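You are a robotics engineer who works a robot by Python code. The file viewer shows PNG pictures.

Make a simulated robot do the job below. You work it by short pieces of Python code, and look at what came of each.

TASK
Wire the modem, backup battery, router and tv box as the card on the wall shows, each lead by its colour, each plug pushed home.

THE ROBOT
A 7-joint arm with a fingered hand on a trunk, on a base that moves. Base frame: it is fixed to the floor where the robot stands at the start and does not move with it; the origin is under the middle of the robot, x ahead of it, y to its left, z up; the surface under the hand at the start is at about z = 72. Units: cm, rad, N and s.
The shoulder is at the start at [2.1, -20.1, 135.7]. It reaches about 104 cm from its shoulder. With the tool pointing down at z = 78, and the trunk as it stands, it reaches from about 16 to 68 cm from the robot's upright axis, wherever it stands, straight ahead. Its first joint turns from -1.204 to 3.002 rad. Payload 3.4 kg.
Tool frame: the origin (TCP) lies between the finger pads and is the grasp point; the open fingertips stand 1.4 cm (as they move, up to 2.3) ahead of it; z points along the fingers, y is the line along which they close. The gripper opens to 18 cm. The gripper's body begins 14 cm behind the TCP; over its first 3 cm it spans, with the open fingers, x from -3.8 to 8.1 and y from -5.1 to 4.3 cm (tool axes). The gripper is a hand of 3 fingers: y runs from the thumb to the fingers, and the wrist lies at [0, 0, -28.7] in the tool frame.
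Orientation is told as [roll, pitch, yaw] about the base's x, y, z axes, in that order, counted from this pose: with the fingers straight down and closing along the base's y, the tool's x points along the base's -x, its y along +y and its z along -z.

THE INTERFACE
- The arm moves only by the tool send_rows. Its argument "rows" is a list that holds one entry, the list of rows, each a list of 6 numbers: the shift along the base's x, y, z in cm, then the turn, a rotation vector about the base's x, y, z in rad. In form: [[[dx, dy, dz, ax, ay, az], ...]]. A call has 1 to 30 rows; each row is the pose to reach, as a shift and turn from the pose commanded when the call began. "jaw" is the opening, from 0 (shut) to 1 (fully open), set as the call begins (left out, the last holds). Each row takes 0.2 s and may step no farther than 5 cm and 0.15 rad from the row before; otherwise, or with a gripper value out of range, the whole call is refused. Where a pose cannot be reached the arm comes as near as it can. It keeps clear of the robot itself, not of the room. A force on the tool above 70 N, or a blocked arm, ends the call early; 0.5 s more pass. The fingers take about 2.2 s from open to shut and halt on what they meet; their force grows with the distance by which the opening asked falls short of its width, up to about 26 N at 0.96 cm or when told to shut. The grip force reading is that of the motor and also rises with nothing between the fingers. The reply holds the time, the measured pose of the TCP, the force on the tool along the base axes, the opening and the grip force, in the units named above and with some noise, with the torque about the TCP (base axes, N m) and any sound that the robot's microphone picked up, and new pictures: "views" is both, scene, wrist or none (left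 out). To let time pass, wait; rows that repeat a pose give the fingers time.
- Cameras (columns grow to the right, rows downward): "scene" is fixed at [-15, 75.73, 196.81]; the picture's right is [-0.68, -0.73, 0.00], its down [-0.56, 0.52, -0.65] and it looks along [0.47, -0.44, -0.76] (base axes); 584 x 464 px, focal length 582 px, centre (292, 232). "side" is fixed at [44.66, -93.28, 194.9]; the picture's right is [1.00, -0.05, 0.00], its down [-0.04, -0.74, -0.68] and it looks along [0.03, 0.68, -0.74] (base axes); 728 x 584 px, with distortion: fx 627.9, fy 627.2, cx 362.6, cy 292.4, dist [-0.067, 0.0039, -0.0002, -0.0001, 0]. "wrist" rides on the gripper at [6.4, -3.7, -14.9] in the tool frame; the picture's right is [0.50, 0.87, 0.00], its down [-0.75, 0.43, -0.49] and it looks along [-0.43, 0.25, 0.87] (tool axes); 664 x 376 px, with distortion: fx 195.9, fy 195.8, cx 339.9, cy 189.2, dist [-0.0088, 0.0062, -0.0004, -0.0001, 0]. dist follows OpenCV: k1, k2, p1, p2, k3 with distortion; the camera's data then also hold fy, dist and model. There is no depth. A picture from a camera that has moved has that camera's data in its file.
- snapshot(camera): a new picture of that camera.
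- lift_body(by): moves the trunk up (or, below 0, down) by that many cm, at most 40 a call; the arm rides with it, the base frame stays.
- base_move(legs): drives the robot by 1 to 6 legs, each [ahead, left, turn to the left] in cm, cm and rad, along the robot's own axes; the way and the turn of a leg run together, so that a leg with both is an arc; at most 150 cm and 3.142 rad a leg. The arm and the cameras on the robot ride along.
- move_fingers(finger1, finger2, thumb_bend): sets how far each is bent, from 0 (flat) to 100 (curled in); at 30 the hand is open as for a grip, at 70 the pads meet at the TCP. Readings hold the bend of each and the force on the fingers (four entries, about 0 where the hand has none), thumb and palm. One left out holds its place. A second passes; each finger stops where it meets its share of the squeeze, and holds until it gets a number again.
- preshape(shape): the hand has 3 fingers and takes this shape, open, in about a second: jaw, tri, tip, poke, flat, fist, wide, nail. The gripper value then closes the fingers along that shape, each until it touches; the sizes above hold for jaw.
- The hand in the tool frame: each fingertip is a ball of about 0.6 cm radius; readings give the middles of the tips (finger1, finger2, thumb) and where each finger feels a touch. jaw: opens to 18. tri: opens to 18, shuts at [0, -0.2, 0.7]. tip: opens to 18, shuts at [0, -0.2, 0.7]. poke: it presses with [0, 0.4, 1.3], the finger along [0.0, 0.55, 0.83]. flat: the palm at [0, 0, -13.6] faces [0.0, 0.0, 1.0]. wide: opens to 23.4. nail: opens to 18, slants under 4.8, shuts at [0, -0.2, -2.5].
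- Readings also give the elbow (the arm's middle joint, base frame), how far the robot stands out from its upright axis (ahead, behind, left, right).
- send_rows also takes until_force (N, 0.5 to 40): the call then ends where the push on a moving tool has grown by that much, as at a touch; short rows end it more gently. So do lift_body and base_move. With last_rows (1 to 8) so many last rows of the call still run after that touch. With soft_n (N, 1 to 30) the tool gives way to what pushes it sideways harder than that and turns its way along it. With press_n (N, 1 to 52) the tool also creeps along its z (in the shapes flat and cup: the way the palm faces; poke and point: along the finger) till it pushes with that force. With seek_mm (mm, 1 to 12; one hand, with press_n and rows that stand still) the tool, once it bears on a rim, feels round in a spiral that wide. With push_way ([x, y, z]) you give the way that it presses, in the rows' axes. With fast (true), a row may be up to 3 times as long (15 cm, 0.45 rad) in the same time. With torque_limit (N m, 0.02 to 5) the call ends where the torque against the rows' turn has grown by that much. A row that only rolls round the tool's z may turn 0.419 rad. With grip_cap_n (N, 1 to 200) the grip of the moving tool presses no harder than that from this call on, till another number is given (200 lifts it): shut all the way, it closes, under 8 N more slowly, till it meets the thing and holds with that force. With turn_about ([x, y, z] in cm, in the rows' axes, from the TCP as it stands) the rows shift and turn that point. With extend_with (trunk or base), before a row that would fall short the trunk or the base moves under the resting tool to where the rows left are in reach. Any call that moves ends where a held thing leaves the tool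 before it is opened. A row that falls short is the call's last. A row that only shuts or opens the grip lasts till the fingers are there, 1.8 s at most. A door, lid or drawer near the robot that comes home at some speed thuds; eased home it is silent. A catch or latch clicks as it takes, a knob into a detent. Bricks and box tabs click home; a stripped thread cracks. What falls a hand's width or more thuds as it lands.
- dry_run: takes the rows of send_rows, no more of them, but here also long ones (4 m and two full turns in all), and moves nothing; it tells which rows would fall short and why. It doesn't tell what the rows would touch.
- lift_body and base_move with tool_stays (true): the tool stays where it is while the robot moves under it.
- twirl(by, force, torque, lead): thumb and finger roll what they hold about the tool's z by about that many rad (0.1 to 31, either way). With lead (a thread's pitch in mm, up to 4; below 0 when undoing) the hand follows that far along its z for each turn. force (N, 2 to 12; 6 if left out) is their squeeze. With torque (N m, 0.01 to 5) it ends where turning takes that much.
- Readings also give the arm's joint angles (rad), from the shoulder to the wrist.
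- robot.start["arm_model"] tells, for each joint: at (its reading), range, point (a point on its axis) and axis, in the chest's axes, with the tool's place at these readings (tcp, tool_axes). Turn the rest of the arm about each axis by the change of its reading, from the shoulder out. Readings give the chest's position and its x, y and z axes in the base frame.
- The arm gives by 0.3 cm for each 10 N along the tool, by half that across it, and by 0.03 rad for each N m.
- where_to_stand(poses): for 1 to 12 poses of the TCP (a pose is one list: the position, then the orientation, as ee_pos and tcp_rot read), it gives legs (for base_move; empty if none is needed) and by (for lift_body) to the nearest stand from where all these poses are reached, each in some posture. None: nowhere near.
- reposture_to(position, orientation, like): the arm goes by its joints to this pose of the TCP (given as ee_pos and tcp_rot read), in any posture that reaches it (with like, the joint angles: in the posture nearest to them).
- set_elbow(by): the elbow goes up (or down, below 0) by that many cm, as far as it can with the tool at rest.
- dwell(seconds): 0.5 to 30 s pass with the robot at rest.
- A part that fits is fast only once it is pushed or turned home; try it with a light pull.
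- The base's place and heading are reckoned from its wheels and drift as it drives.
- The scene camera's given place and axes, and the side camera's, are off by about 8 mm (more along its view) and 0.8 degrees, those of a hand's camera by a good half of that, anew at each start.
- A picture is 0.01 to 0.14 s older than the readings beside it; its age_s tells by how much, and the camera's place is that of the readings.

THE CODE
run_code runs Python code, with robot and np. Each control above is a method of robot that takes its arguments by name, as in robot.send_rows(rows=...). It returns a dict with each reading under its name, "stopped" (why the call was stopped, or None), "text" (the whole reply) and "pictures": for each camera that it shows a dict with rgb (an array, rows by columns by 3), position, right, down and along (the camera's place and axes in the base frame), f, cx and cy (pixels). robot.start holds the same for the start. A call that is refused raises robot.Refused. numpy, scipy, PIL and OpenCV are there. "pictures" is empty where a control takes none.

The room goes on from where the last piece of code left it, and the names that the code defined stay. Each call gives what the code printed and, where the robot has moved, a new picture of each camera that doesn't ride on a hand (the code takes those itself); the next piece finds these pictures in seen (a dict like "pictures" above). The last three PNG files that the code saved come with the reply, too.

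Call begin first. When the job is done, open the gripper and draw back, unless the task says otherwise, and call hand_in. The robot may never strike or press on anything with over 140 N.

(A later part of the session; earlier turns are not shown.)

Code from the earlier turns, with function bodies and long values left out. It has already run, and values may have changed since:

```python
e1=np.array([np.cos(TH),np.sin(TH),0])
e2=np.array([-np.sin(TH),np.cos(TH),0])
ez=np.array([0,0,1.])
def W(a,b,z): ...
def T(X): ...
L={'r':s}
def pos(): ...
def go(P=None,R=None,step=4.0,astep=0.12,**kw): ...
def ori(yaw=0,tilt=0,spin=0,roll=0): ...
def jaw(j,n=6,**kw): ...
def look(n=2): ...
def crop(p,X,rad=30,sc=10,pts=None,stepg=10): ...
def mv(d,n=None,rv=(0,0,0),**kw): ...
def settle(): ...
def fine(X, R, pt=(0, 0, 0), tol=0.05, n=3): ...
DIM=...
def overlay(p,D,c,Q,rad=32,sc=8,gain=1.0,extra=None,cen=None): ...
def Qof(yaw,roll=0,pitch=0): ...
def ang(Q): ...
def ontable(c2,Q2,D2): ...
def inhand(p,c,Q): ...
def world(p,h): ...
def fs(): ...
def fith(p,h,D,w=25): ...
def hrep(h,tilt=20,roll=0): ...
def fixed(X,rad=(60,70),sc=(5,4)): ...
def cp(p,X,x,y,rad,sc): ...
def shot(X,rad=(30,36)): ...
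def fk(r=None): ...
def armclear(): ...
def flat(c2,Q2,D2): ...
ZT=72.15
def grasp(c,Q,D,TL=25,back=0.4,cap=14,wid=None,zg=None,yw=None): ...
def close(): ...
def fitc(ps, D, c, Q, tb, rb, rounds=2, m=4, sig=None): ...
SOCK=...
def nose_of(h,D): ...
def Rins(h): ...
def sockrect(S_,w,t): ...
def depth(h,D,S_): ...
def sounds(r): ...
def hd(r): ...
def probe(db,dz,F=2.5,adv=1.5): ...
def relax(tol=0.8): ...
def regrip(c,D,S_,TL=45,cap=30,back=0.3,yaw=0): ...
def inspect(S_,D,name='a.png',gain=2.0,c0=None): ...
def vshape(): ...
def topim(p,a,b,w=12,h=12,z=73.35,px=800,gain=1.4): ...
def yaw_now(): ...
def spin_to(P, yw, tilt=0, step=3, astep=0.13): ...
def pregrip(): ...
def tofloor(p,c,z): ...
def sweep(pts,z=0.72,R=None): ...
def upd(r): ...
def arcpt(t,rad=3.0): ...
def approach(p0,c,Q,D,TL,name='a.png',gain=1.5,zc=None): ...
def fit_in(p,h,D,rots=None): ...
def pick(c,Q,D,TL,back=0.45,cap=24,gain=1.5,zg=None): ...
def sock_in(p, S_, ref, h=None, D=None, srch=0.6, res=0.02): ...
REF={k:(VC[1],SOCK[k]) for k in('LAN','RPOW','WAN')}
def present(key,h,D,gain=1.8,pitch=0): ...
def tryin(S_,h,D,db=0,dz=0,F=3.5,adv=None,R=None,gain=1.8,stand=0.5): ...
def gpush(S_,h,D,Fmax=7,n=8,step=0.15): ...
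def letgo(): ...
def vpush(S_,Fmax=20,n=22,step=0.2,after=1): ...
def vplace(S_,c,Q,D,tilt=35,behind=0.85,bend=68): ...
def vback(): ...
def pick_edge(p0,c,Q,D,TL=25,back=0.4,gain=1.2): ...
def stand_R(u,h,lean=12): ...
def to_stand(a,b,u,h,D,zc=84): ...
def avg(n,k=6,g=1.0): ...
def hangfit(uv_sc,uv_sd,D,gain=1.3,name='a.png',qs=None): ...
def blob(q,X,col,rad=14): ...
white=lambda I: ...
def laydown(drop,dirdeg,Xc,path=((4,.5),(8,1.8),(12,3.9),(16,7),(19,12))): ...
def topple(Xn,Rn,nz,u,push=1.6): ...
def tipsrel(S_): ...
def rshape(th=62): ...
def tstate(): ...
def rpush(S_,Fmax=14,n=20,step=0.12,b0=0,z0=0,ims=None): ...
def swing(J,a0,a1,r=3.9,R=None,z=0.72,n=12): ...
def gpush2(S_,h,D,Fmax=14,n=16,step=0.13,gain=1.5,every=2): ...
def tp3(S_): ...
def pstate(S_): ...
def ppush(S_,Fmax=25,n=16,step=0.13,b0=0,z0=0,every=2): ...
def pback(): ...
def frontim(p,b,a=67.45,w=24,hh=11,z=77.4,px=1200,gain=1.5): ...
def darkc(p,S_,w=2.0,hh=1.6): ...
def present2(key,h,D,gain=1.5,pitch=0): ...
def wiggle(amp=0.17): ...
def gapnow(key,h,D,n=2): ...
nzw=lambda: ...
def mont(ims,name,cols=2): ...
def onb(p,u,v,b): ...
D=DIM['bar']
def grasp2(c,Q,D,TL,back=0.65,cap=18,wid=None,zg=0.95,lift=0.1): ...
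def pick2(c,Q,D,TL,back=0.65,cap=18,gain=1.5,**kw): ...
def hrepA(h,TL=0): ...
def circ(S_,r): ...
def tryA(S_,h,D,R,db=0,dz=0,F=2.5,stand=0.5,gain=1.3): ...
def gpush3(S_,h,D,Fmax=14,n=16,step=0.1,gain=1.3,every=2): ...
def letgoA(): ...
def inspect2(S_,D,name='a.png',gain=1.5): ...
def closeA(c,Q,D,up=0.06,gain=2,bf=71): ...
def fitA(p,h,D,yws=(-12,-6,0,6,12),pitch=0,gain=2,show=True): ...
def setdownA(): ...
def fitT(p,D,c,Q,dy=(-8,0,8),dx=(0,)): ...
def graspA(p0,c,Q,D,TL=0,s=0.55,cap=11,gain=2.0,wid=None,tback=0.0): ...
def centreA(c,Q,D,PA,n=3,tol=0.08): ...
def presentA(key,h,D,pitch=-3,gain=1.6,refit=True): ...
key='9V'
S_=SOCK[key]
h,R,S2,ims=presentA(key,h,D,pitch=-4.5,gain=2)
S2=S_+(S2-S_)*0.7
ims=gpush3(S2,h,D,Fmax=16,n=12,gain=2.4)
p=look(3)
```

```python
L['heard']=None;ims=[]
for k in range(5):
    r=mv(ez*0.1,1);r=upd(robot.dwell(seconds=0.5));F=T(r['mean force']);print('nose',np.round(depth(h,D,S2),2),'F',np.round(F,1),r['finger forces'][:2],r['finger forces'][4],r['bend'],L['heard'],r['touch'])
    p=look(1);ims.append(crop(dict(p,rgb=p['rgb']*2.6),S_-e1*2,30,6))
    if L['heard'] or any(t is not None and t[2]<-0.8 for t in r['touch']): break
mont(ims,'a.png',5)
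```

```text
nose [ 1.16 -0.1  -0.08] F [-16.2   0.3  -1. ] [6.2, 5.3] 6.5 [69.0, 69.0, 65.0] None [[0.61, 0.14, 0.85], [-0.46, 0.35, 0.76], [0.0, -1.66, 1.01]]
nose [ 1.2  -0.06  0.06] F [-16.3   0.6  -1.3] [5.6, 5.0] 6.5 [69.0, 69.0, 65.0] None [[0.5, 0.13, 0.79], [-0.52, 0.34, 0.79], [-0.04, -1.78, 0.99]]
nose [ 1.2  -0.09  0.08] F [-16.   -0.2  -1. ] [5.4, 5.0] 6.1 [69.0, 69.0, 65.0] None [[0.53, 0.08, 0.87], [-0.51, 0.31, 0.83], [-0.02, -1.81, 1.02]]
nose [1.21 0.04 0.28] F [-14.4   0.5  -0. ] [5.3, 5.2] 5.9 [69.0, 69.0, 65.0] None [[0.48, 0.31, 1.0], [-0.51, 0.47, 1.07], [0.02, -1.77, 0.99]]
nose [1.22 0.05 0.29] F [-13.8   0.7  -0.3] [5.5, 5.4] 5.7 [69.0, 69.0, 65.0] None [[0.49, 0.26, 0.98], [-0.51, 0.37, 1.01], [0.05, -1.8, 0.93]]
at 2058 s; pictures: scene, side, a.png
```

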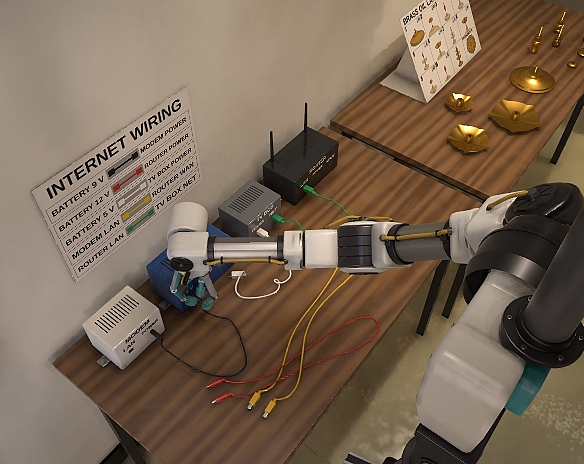

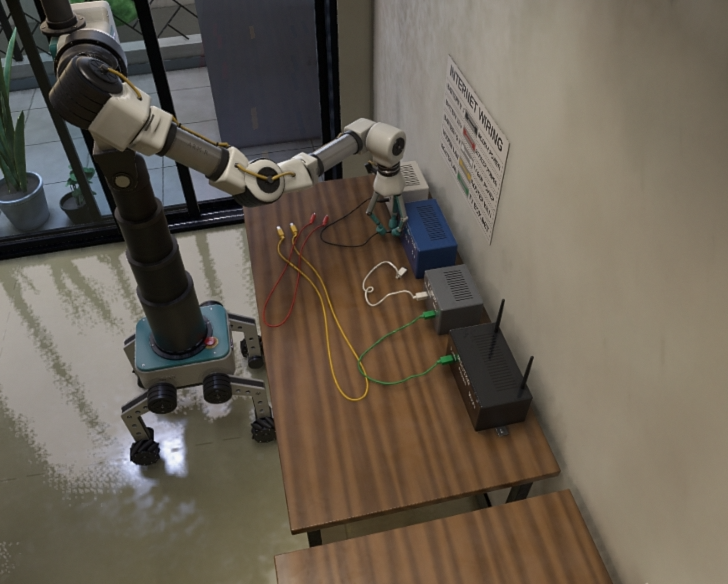

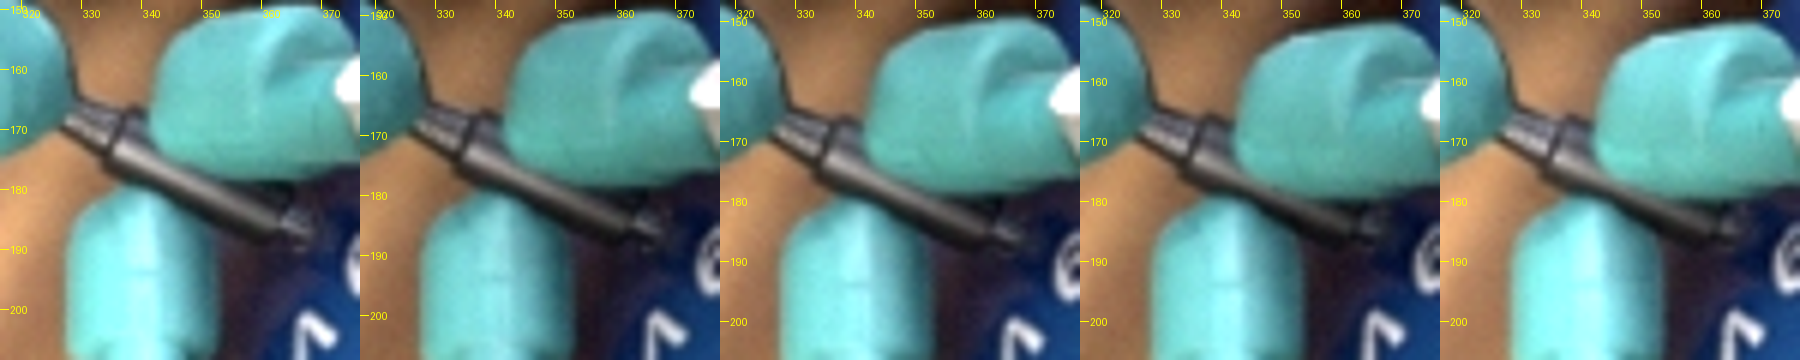

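```python
mv(-ez*0.2-e1*0.3,2);letgoA()
upd(robot.move_fingers(finger1=54,finger2=54,thumb_bend=54))
def inspect3(S_,D,gain=2.5,g0=0.4):
    go(S_+W(-6.5,0,5),ori(0,15,-30));p1=look(4)
    go(S_+W(-4.6,-2,6.5),ori(55,12,-30));p2=look(4)
    go(S_+W(-4.6,2,6.5),ori(-55,12,-30));p3=look(4);ps=[p1,p2,p3]
    c,Q,e=fitc(ps,D,S_-e1*(D['L']/2+g0),Qof(0),np.eye(3),[e2,ez]);print(T(c-S_),ang(Q),e,'front',T(c+Q[:,0]*D['L']/2-S_))
    mont([overlay(q,D,c,Q,24,9,gain,[circ(S_,.3)]) for q in ps]+[crop(dict(q,rgb=q['rgb']*gain),c,24,9) for q in ps],'a.png',3)
    return c,Q,ps
c,Q,ps=inspect3(S_,D)
```

```text
relaxed [-0.538  0.002  1.49 ]
ff [0.0, 0.0, 0.0] gf 0.0 tips [[1.29, 0.8, 0.67], [-1.53, 0.94, 0.75], [0.01, -2.03, 0.72]] touch None F [ 0.078 -0.196 -0.06 ]
[-1.691  0.051 -0.067] [ 0.505 -1.566 -0.01 ] 6.705767539268151 front [-0.316  0.063 -0.029]
at 2085 s; pictures: scene, side, a.png
```

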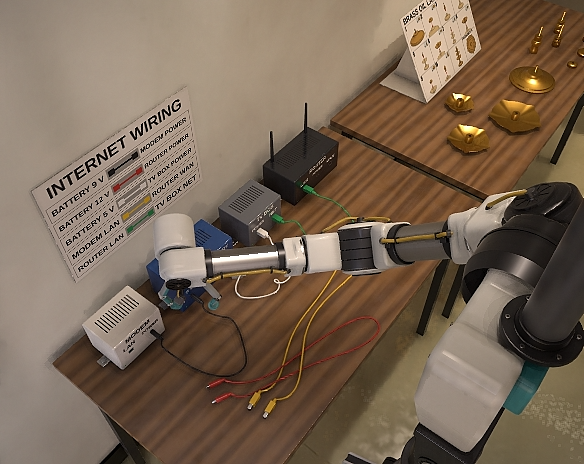

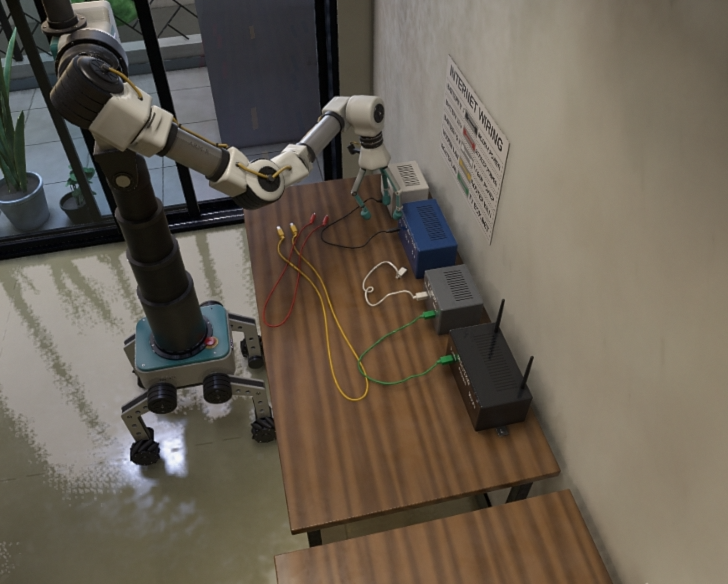

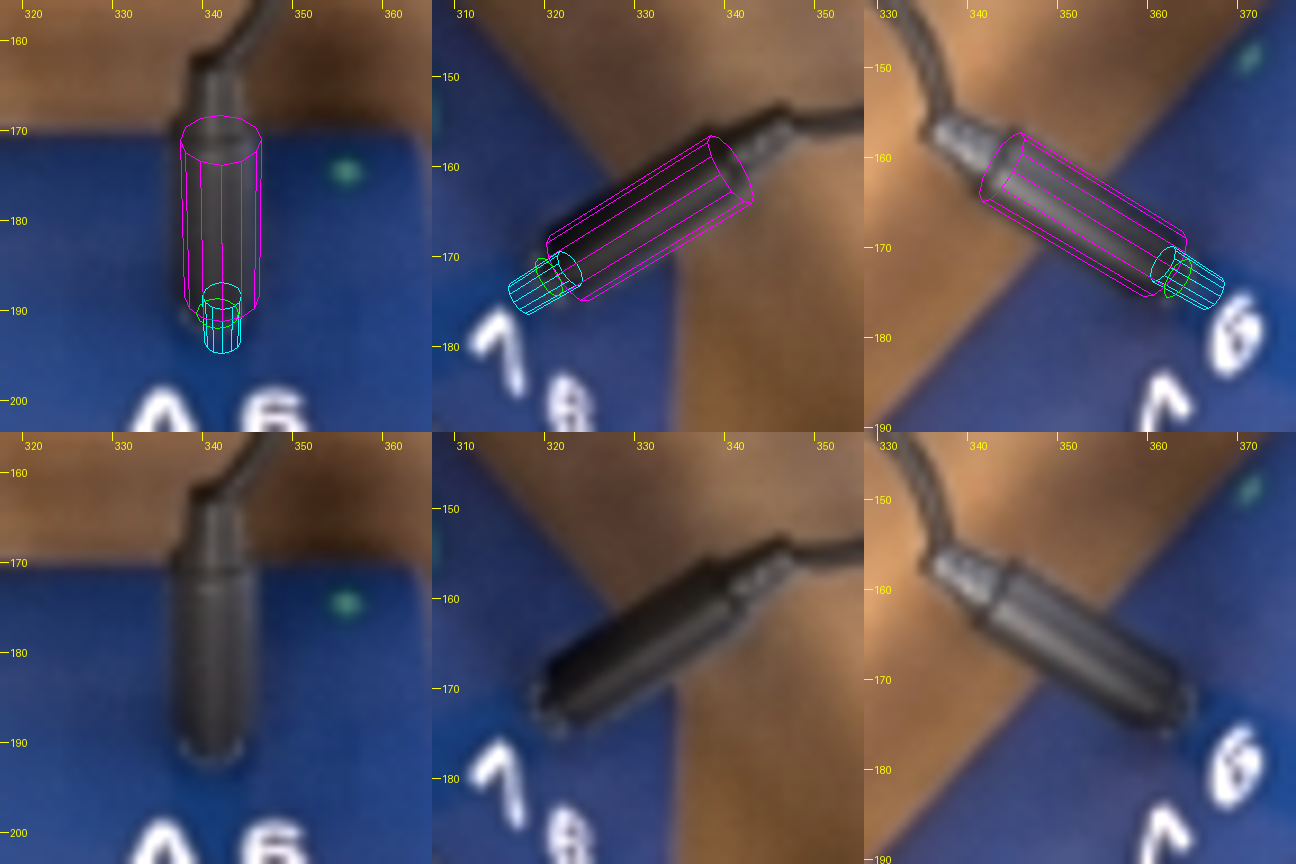

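```python
def pplace(S_,c,Q,D,tilt=66,spin=90):
    sg=np.sign(spin);go(S_+W(-10,0,9),ori(0,25,30*sg));upd(robot.preshape(shape='tip'));jaw(0,12,grip_cap_n=200);settle()
    PP=np.mean(L['r']['fingertips'],0);R=ori(0,tilt,spin)
    end=c-Q[:,0]*(D['L']/2+0.95);end[2]=(end[2]*2+S_[2])/3;print('relief end',T(end-S_),'PP',PP)
    go(S_+W(-10,0,5),ori(0,50,80*sg));go(end+W(-2.2,0,1.0)-R@PP,R,step=1.5,astep=.08);armclear()
    X=end-e1*1.0;go(X-e1*.7-R@PP,R,step=1);print(fine(X,R,PP,n=2));armclear();L['heard']=None
    for k in range(10):
        mv(e1*0.12,2);t,F=pstate(S_)
        if -F[0]>2.0: break
    return t,F
t,F=pplace(S_,c,Q,D)
ims=ppush(S_,26,n=20,b0=0.05,z0=-0.03)
mont(ims+fixed(S_-e1*3,(18,18),(10,10)),'a.png',5)
```

```text
relief end [-4.015  0.031 -0.087] PP [0.01  0.313 0.687]
arm clear: table 6.9 wall 43.5 elbow [ 25.851   0.465 110.592]
[ 0.114 -0.024  0.062]
arm clear: table 6.0 wall 42.3 elbow [ 25.985   1.089 110.381]
tips [-4.8   0.04 -0.01] F [-0.5 -0.2  0.2] ff [0.0, 0.0, 0.1] 0.0 None None
tips [-4.77  0.08  0.01] F [-3.1 -0.3 -0.4] ff [0.0, 0.0, 0.0] 0.1 None None
tips [-4.66  0.05  0.11] F [-2.9 -0.2  0.2] ff [0.0, 0.0, 0.0] 0.0 None None
tips [-4.61  0.1   0.05] F [-4.3 -0.5  0.7] ff [0.0, 0.1, 0.0] 0.0 None None
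tips [-4.56  0.11 -0.04] F [-5.6 -0.1  0.6] ff [0.1, 0.0, 0.0] 0.0 None None
tips [-4.62  0.09 -0.03] F [-8.3  0.5  0.4] ff [0.0, 0.0, 0.1] 0.0 None None
tips [-4.6   0.11 -0.09] F [-8.8 -0.   0.5] ff [0.0, 0.0, 0.0] 0.1 None None
tips [-4.6   0.12 -0.09] F [-10.8   0.7  -0.1] ff [0.0, 9.2, 0.1] 0.1 [None, [-0.34, 0.47, 1.04], None] None
tips [-4.48  0.15 -0.16] F [-12.    0.   -0.7] ff [0.0, 9.7, 0.1] 0.0 [None, [-0.39, 0.49, 1.0], None] None
tips [-4.46  0.13 -0.17] F [-13.2   0.7  -0.1] ff [0.0, 17.1, 0.0] 0.0 [None, [-0.25, 0.57, 1.02], None] None
tips [-4.59  0.08 -0.17] F [-13.5   1.2  -0.2] ff [0.0, 0.0, 0.0] 0.0 None None
tips [-4.52  0.08 -0.12] F [-16.8   0.4  -0.1] ff [0.0, 0.0, 0.0] 0.1 None None
tips [-4.52  0.05 -0.16] F [-18.    0.8   0.3] ff [0.0, 0.0, 0.0] 0.0 None None
tips [-4.51  0.03 -0.13] F [-17.6   1.3  -1. ] ff [0.1, 32.5, 0.0] 0.0 [None, [-0.25, 0.61, 0.87], None] None
tips [-4.51  0.07 -0.27] F [-20.6   0.2   0.3] ff [0.1, 32.9, 0.0] 0.0 [None, [-0.28, 0.64, 0.97], None] None
tips [-4.48  0.01 -0.19] F [-22.5   0.4  -0.5] ff [0.0, 34.8, 0.0] 0.1 [None, [-0.16, 0.69, 1.03], None] None
tips [-4.35  0.02 -0.16] F [-23.4   0.3  -0.8] ff [39.1, 35.3, 0.0] 0.1 [[0.36, 0.5, 0.97], [-0.26, 0.8, 0.98], None] None
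** EXTRA {'heard': 'snap'}
tips [-4.14 -0.03 -0.1 ] F [-21.5   0.3  -0.1] ff [0.0, 33.6, 0.1] 0.0 [None, [-0.17, 0.73, 0.94], None] snap
at 2137 s; pictures: scene, side, a.png
```

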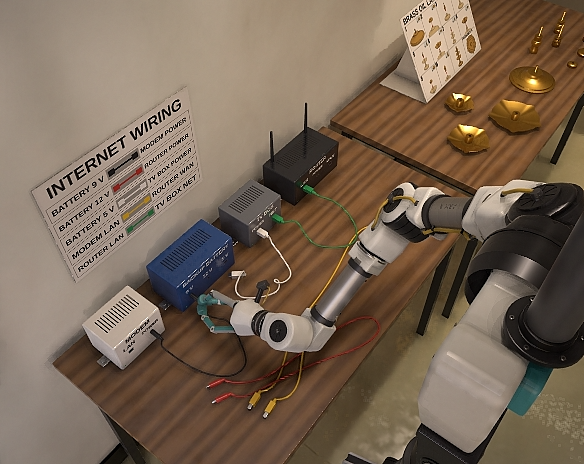

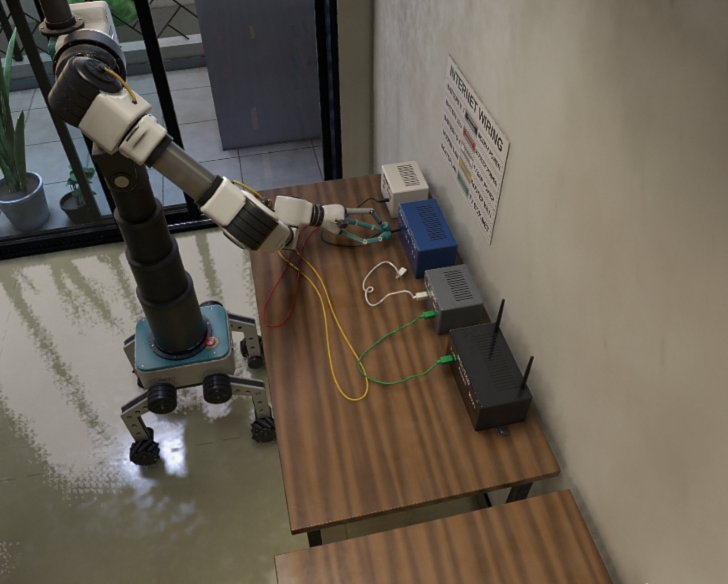

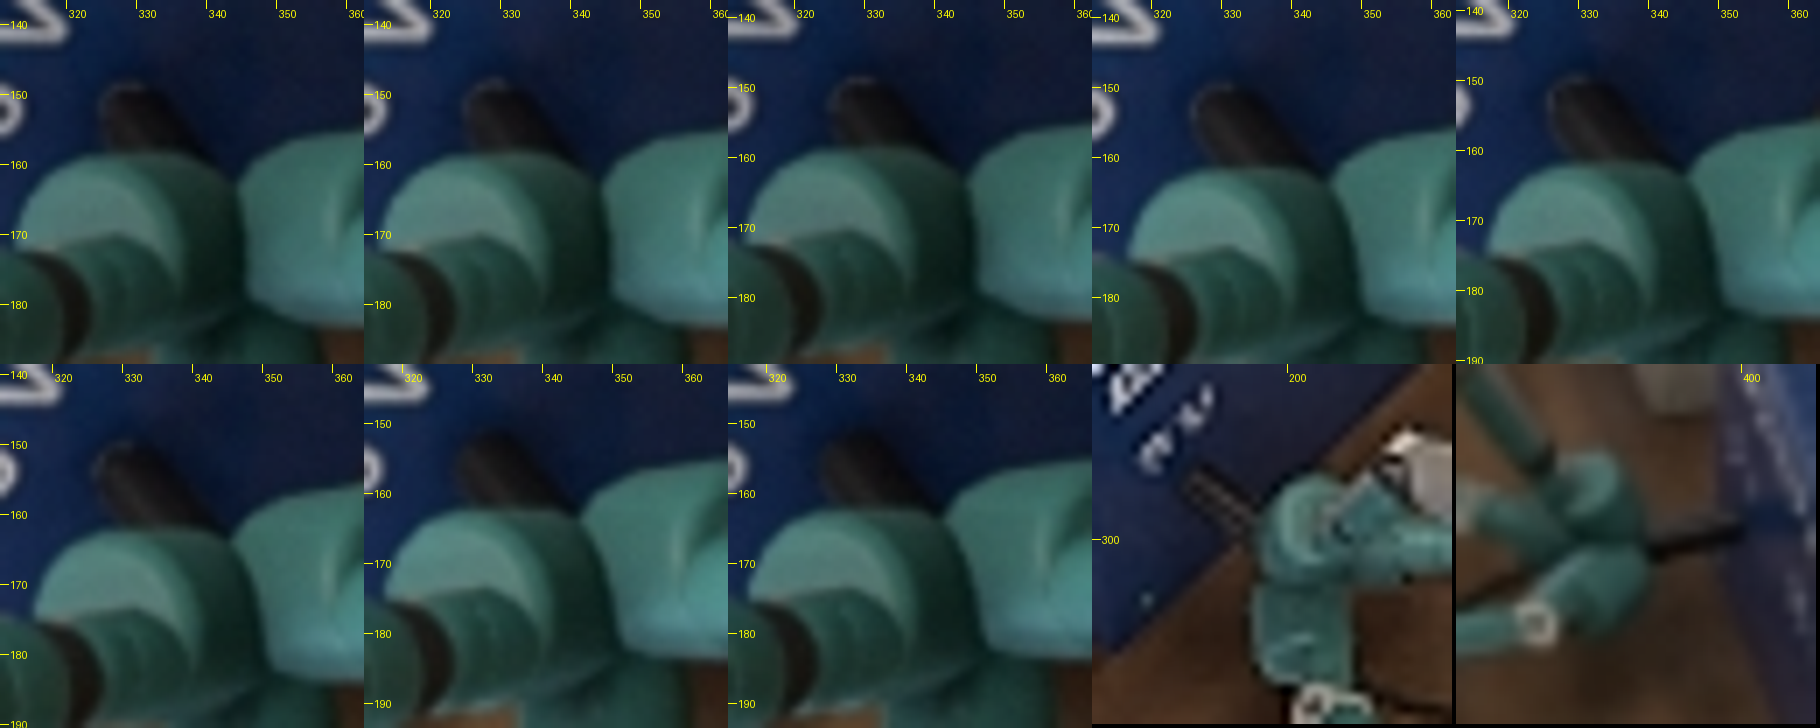

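```python
def pback():
    mv(-e1*1.0,5);mv(-e1*1.4,5);settle();mv(-e1*1.5+ez*1.5,3);mv(-e1*1+ez*4,3);go(pos()+ez*1,ori(0,35,40));upd(robot.preshape(shape='jaw'));upd(robot.move_fingers(finger1=54,finger2=54,thumb_bend=54))
pback();c,Q,ps=inspect3(S_,D,g0=0.1)
```

```text
[-1.468  0.052  0.029] [ 1.186 -5.731 -0.06 ] 6.765519099726757 front [-0.1    0.08   0.166]
at 2160 s; pictures: scene, side, a.png
```

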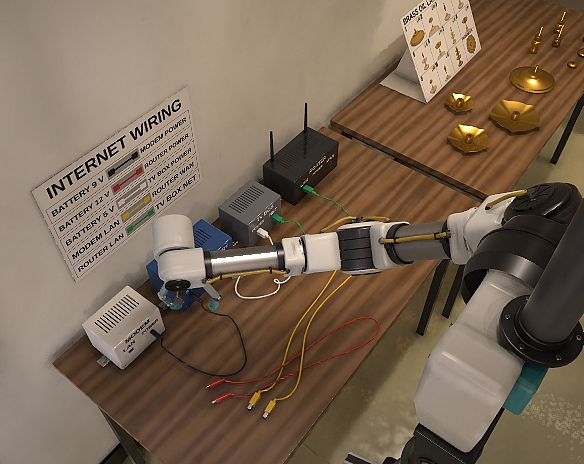

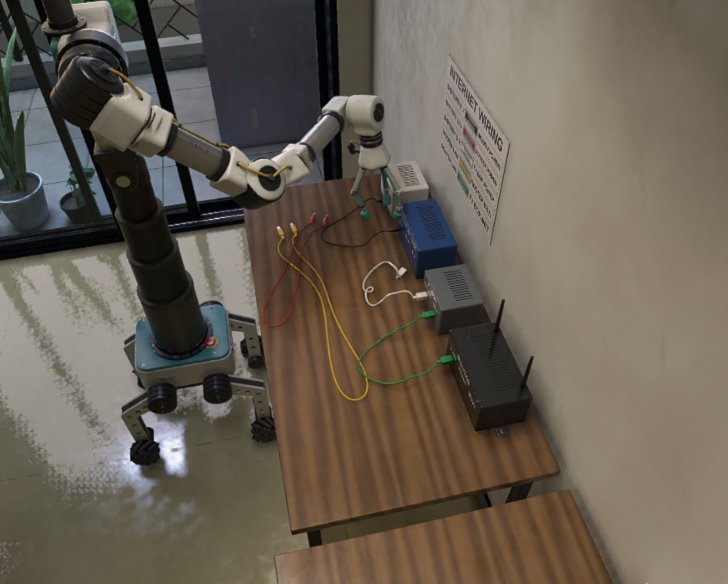

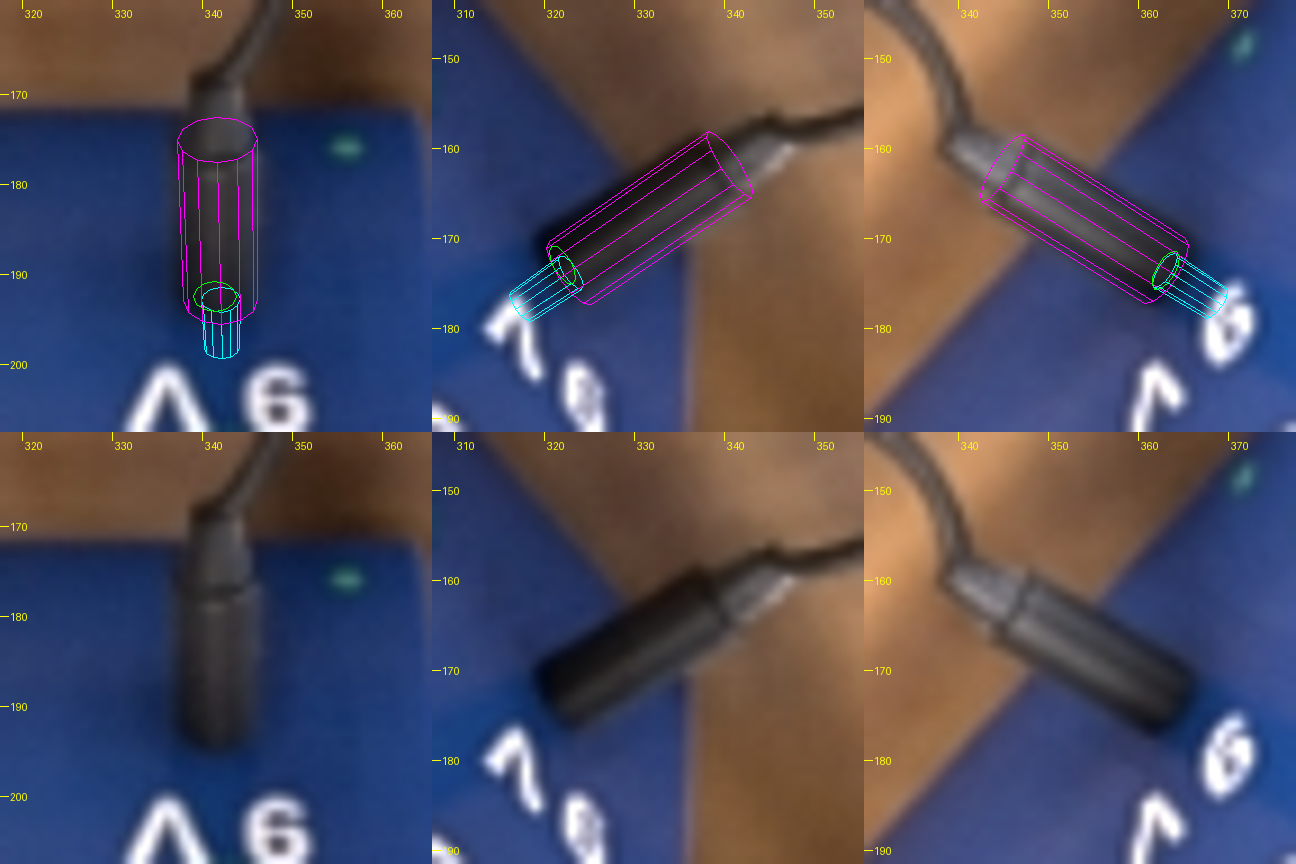

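```python
S_=SOCK['5V'];D=DIM['usb']
go(W(58,22,85),ori(0,10,-30));upd(robot.move_fingers(finger1=45,finger2=45,thumb_bend=45));go(W(59,14,81),ori(0,10,-30));pw2=look(3)
go(W(58.5,16,82),ori(-50,35,-30));pw3=look(3)
mont([topim(pw2,59,11,20,20,ZT+1.2,700,1.3),crop(dict(pw3,rgb=pw3['rgb']*1.3),W(61,13,ZT+1),70,5)],'a.png',2)
```

```text
at 2168 s; pictures: scene, side, a.png
```

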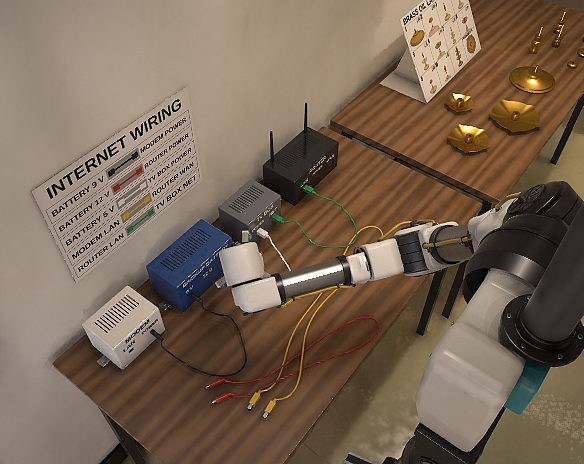

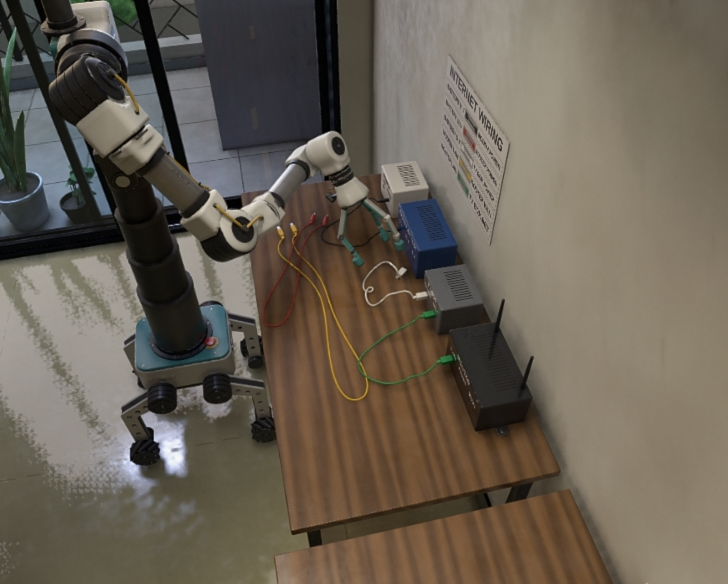

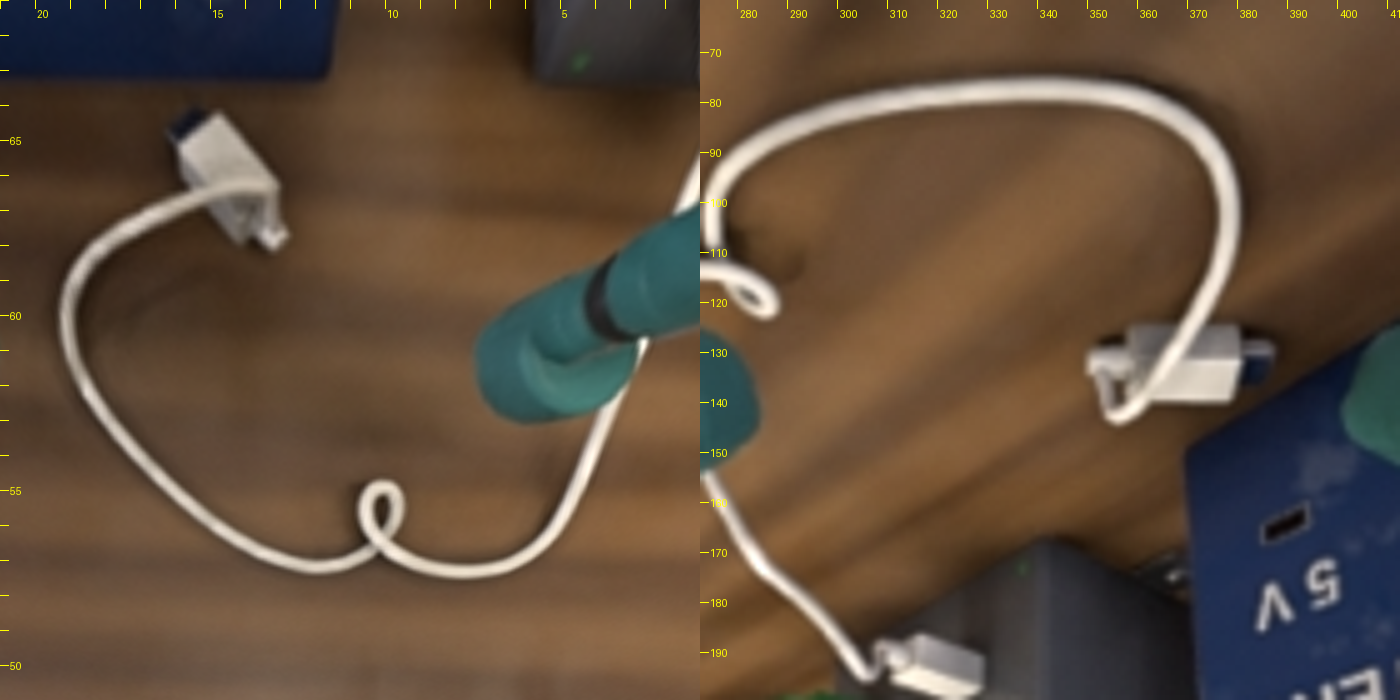

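```python
go(W(57,18,83),ori(0,15,0));upd(robot.preshape(shape='poke'));settle();PKt=np.array(L['r']['fingertips'][2])
go(W(58,18,81),ori(0,25,45));R=ori(0,28,90)
X=W(64.4,17.9,ZT+0.85);go(X+ez*3.5-R@PKt,R,step=1.5,until_force=2);fine(X+ez*2.5,R,PKt,n=1);r=mv(-ez*2.5,10,until_force=1.5);print(r['stopped']);ims=[]
for k in range(3):
    r=mv(W(-3.6,-0.8,0),6,until_force=3);ims+=shot(W(58,14,ZT),(40,44))
mv(ez*6,4);upd(robot.preshape(shape='jaw'));upd(robot.move_fingers(finger1=45,finger2=45,thumb_bend=45));go(W(53,14,83),ori(0,10,30));go(W(54,13,80),ori(0,0,-30));pw2=look(3)
mont(ims,'b.png',6);topim(pw2,54,11,22,22,ZT+1.2,800,1.3).save('a.png')
```

```text
None
at 2198 s; pictures: scene, side, b.png, a.png
```

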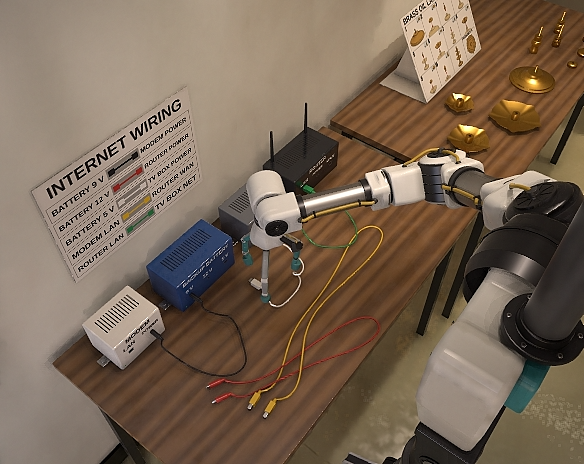

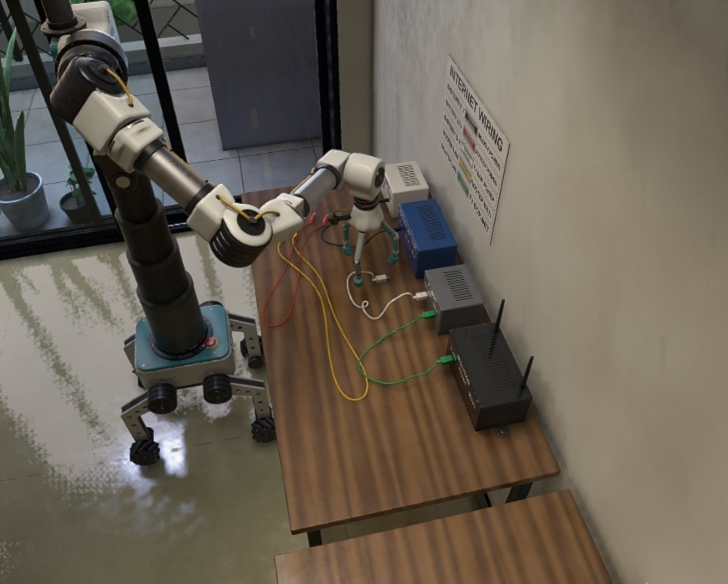

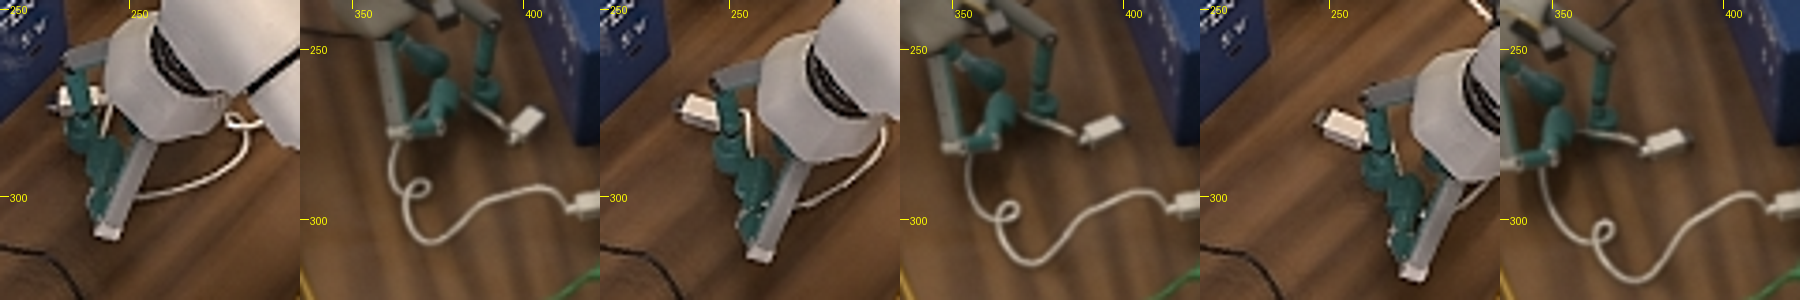

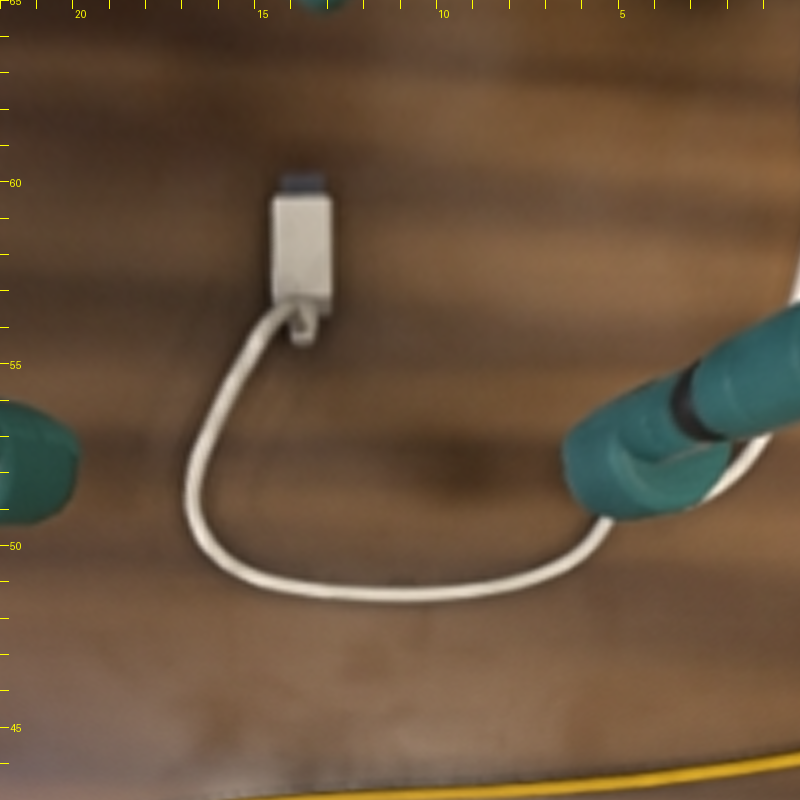

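```python
c,Q,pa,ims=graspA(pw2,W(58.2,13.7,ZT+.6),Qof(0),D,cap=13,s=0.6,gain=1.2,tback=2.4)
xs=D['w']/2+.42;PA=np.array([0,xs*.577-0.6+D['L']/2,.72]);print(PA)
mont(ims+[crop(pa,c,70,3)],'a.png',3)
```

```text
turned -59 q7 0.721
ff [0.0, 0.0, 0.0] gf 0.1 tips [[1.93, 1.08, 0.72], [-1.83, 1.08, 0.74], [0.01, -4.75, 0.63]] touch None F [-0.07   0.185 -0.29 ]
in tool [-0.03  1.69  1.28] dyaw 0.0 15.6
in tool [0.03 1.36 1.34] dyaw -0.4 15.8
touch at 0.52 [0.1, 0.8, 0.0, 0.0, 0.0, 0.0] [[1.93, 1.08, 0.72], [-1.76, 0.97, 0.76], [0.01, -4.75, 0.63]]
in tool [0.046 1.423 0.665] wanted [0.    1.465 0.72 ] [0.417 0.    0.   ]
[0.    1.465 0.72 ]
at 2224 s; pictures: scene, side, a.png
```

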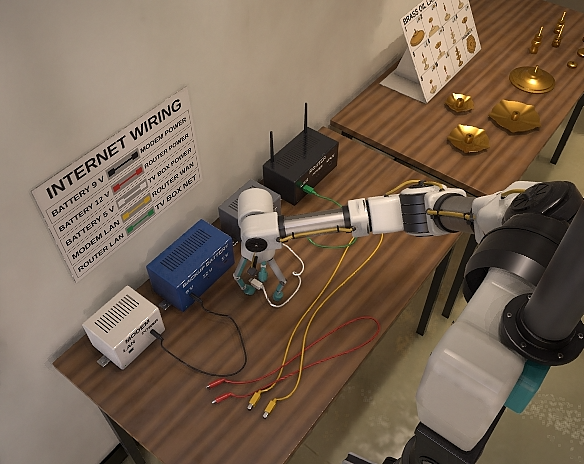

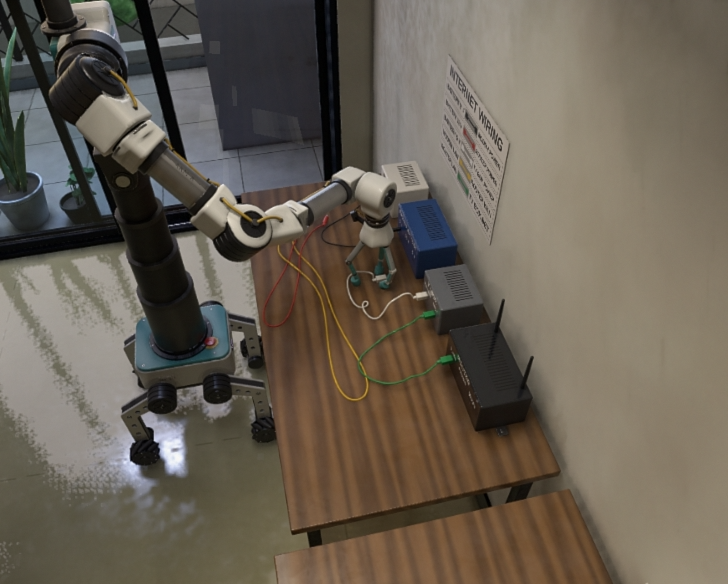

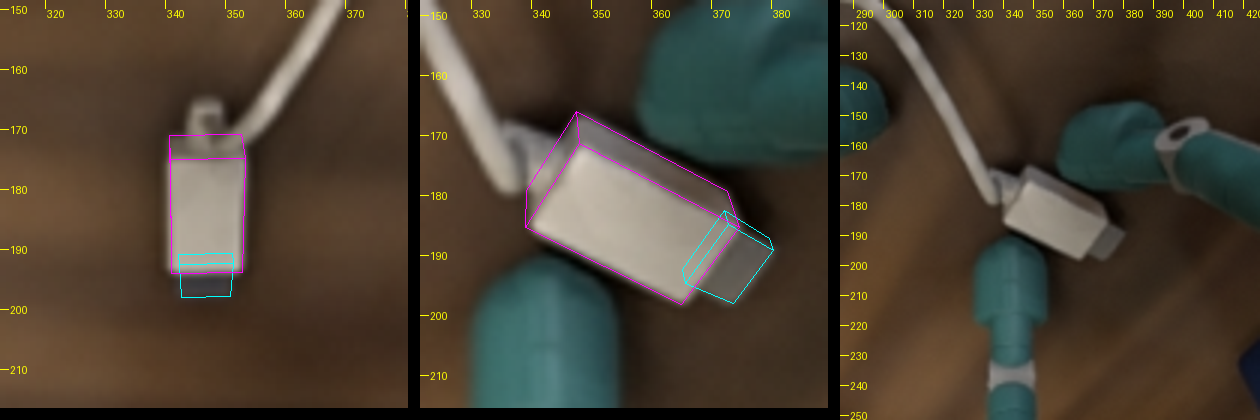

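```python
mv([0,0,0.1],1);settle()
upd(robot.move_fingers(finger1=70,finger2=70));fs();upd(robot.move_fingers(thumb_bend=62));upd(robot.move_fingers(thumb_bend=67.3));pb=look();fs();print(L['r']['bend'])
h0,ims=fitA(pb,inhand(pb,c,Q),D,(-4,0,4),gain=1.2)
mv([0,0,1.0],4);p=look();fs();h,im2=fitA(p,h0,D,(-4,0,4),gain=1.2)
mont(ims+im2,'a.png',4)
```

```text
ff [5.6, 10.0, 0.0] gf 7.8 tips [[0.9, 0.54, 0.9], [-1.48, 0.67, 1.03], [0.01, -4.75, 0.63]] touch [[0.46, 0.51, 0.85], [-1.29, 0.74, 1.31], None] F [ 0.494 -0.197  2.27 ]
ff [5.3, 10.4, 0.0] gf 7.5 tips [[0.53, 0.44, 0.73], [-1.86, 0.73, 0.99], [-0.08, -1.41, 0.8]] touch [[0.16, 0.54, 0.79], [-1.72, 0.78, 1.39], None] F [0.259 1.498 4.93 ]
[70.0, 63.0, 67.0]
15.69 [-0.68  1.17  0.96] 4.6 | 15.13 [-0.72  1.17  0.96] 6.9 | 15.95 [-0.73  1.16  0.96] -3.6 | 
in hand c [-0.716  1.166  0.963] yaw,pitch,roll [6.854 0.    0.   ]
ff [3.0, 2.8, 0.0] gf 3.2 tips [[0.47, 0.27, 0.69], [-2.1, 0.7, 1.11], [-0.08, -1.41, 0.8]] touch [[0.02, 0.32, 0.89], [-1.57, 0.64, 1.04], None] F [-0.244  0.113 -0.32 ]
16.08 [-0.54  0.89  0.96] 28.9 | 19.97 [-0.16  0.84  0.96] 6.9 | 20.58 [-0.16  0.83  0.96] 6.9 | 
in hand c [-0.544  0.886  0.963] yaw,pitch,roll [28.938  0.     0.   ]
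at 2233 s; pictures: scene, side, a.png
```

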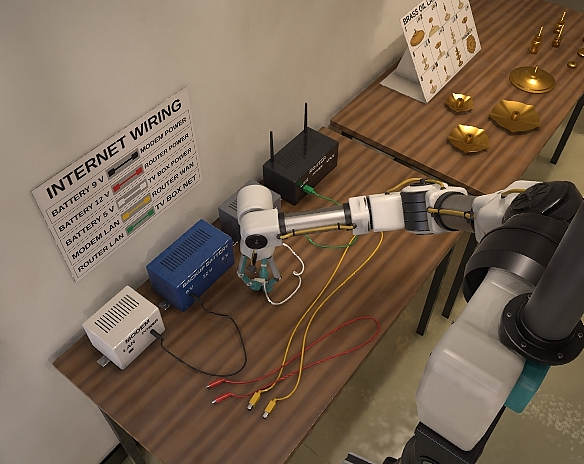

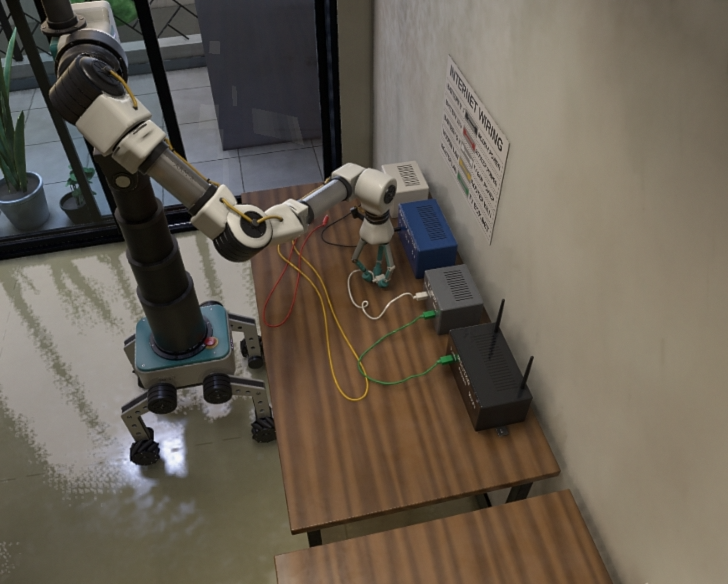

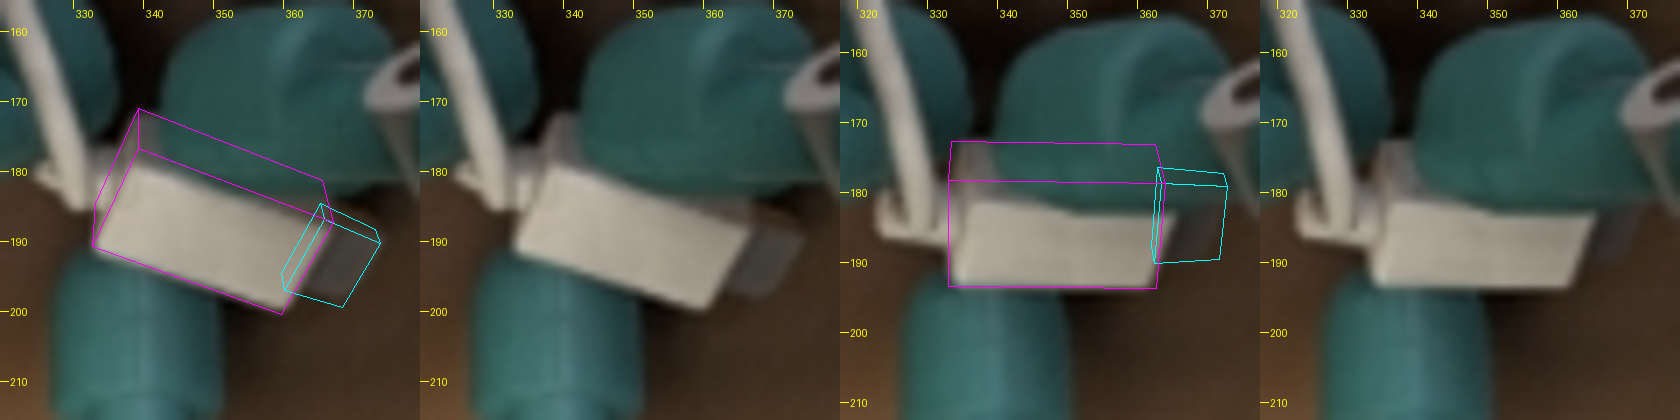

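```python
r=mv([0,0,-0.95],6,until_force=1.5);upd(robot.move_fingers(finger1=62,finger2=59,thumb_bend=55));settle();fs();mv(ez*4,4)
upd(robot.preshape(shape='jaw'));upd(robot.move_fingers(finger1=50,finger2=50,thumb_bend=50));go(W(57.5,13.5,78),ori(0,0,-60));pw2=look(3)
topim(pw2,57,13,14,14,ZT+1.2,700,1.3).save('a.png')
```

```text
ff [0.0, 0.0, 0.0] gf 0.1 tips [[2.15, 1.2, 0.66], [-2.72, 1.47, 0.76], [-0.03, -3.98, 0.74]] touch None F [-0.2   -0.219 -0.35 ]
at 2243 s; pictures: scene, side, a.png
```

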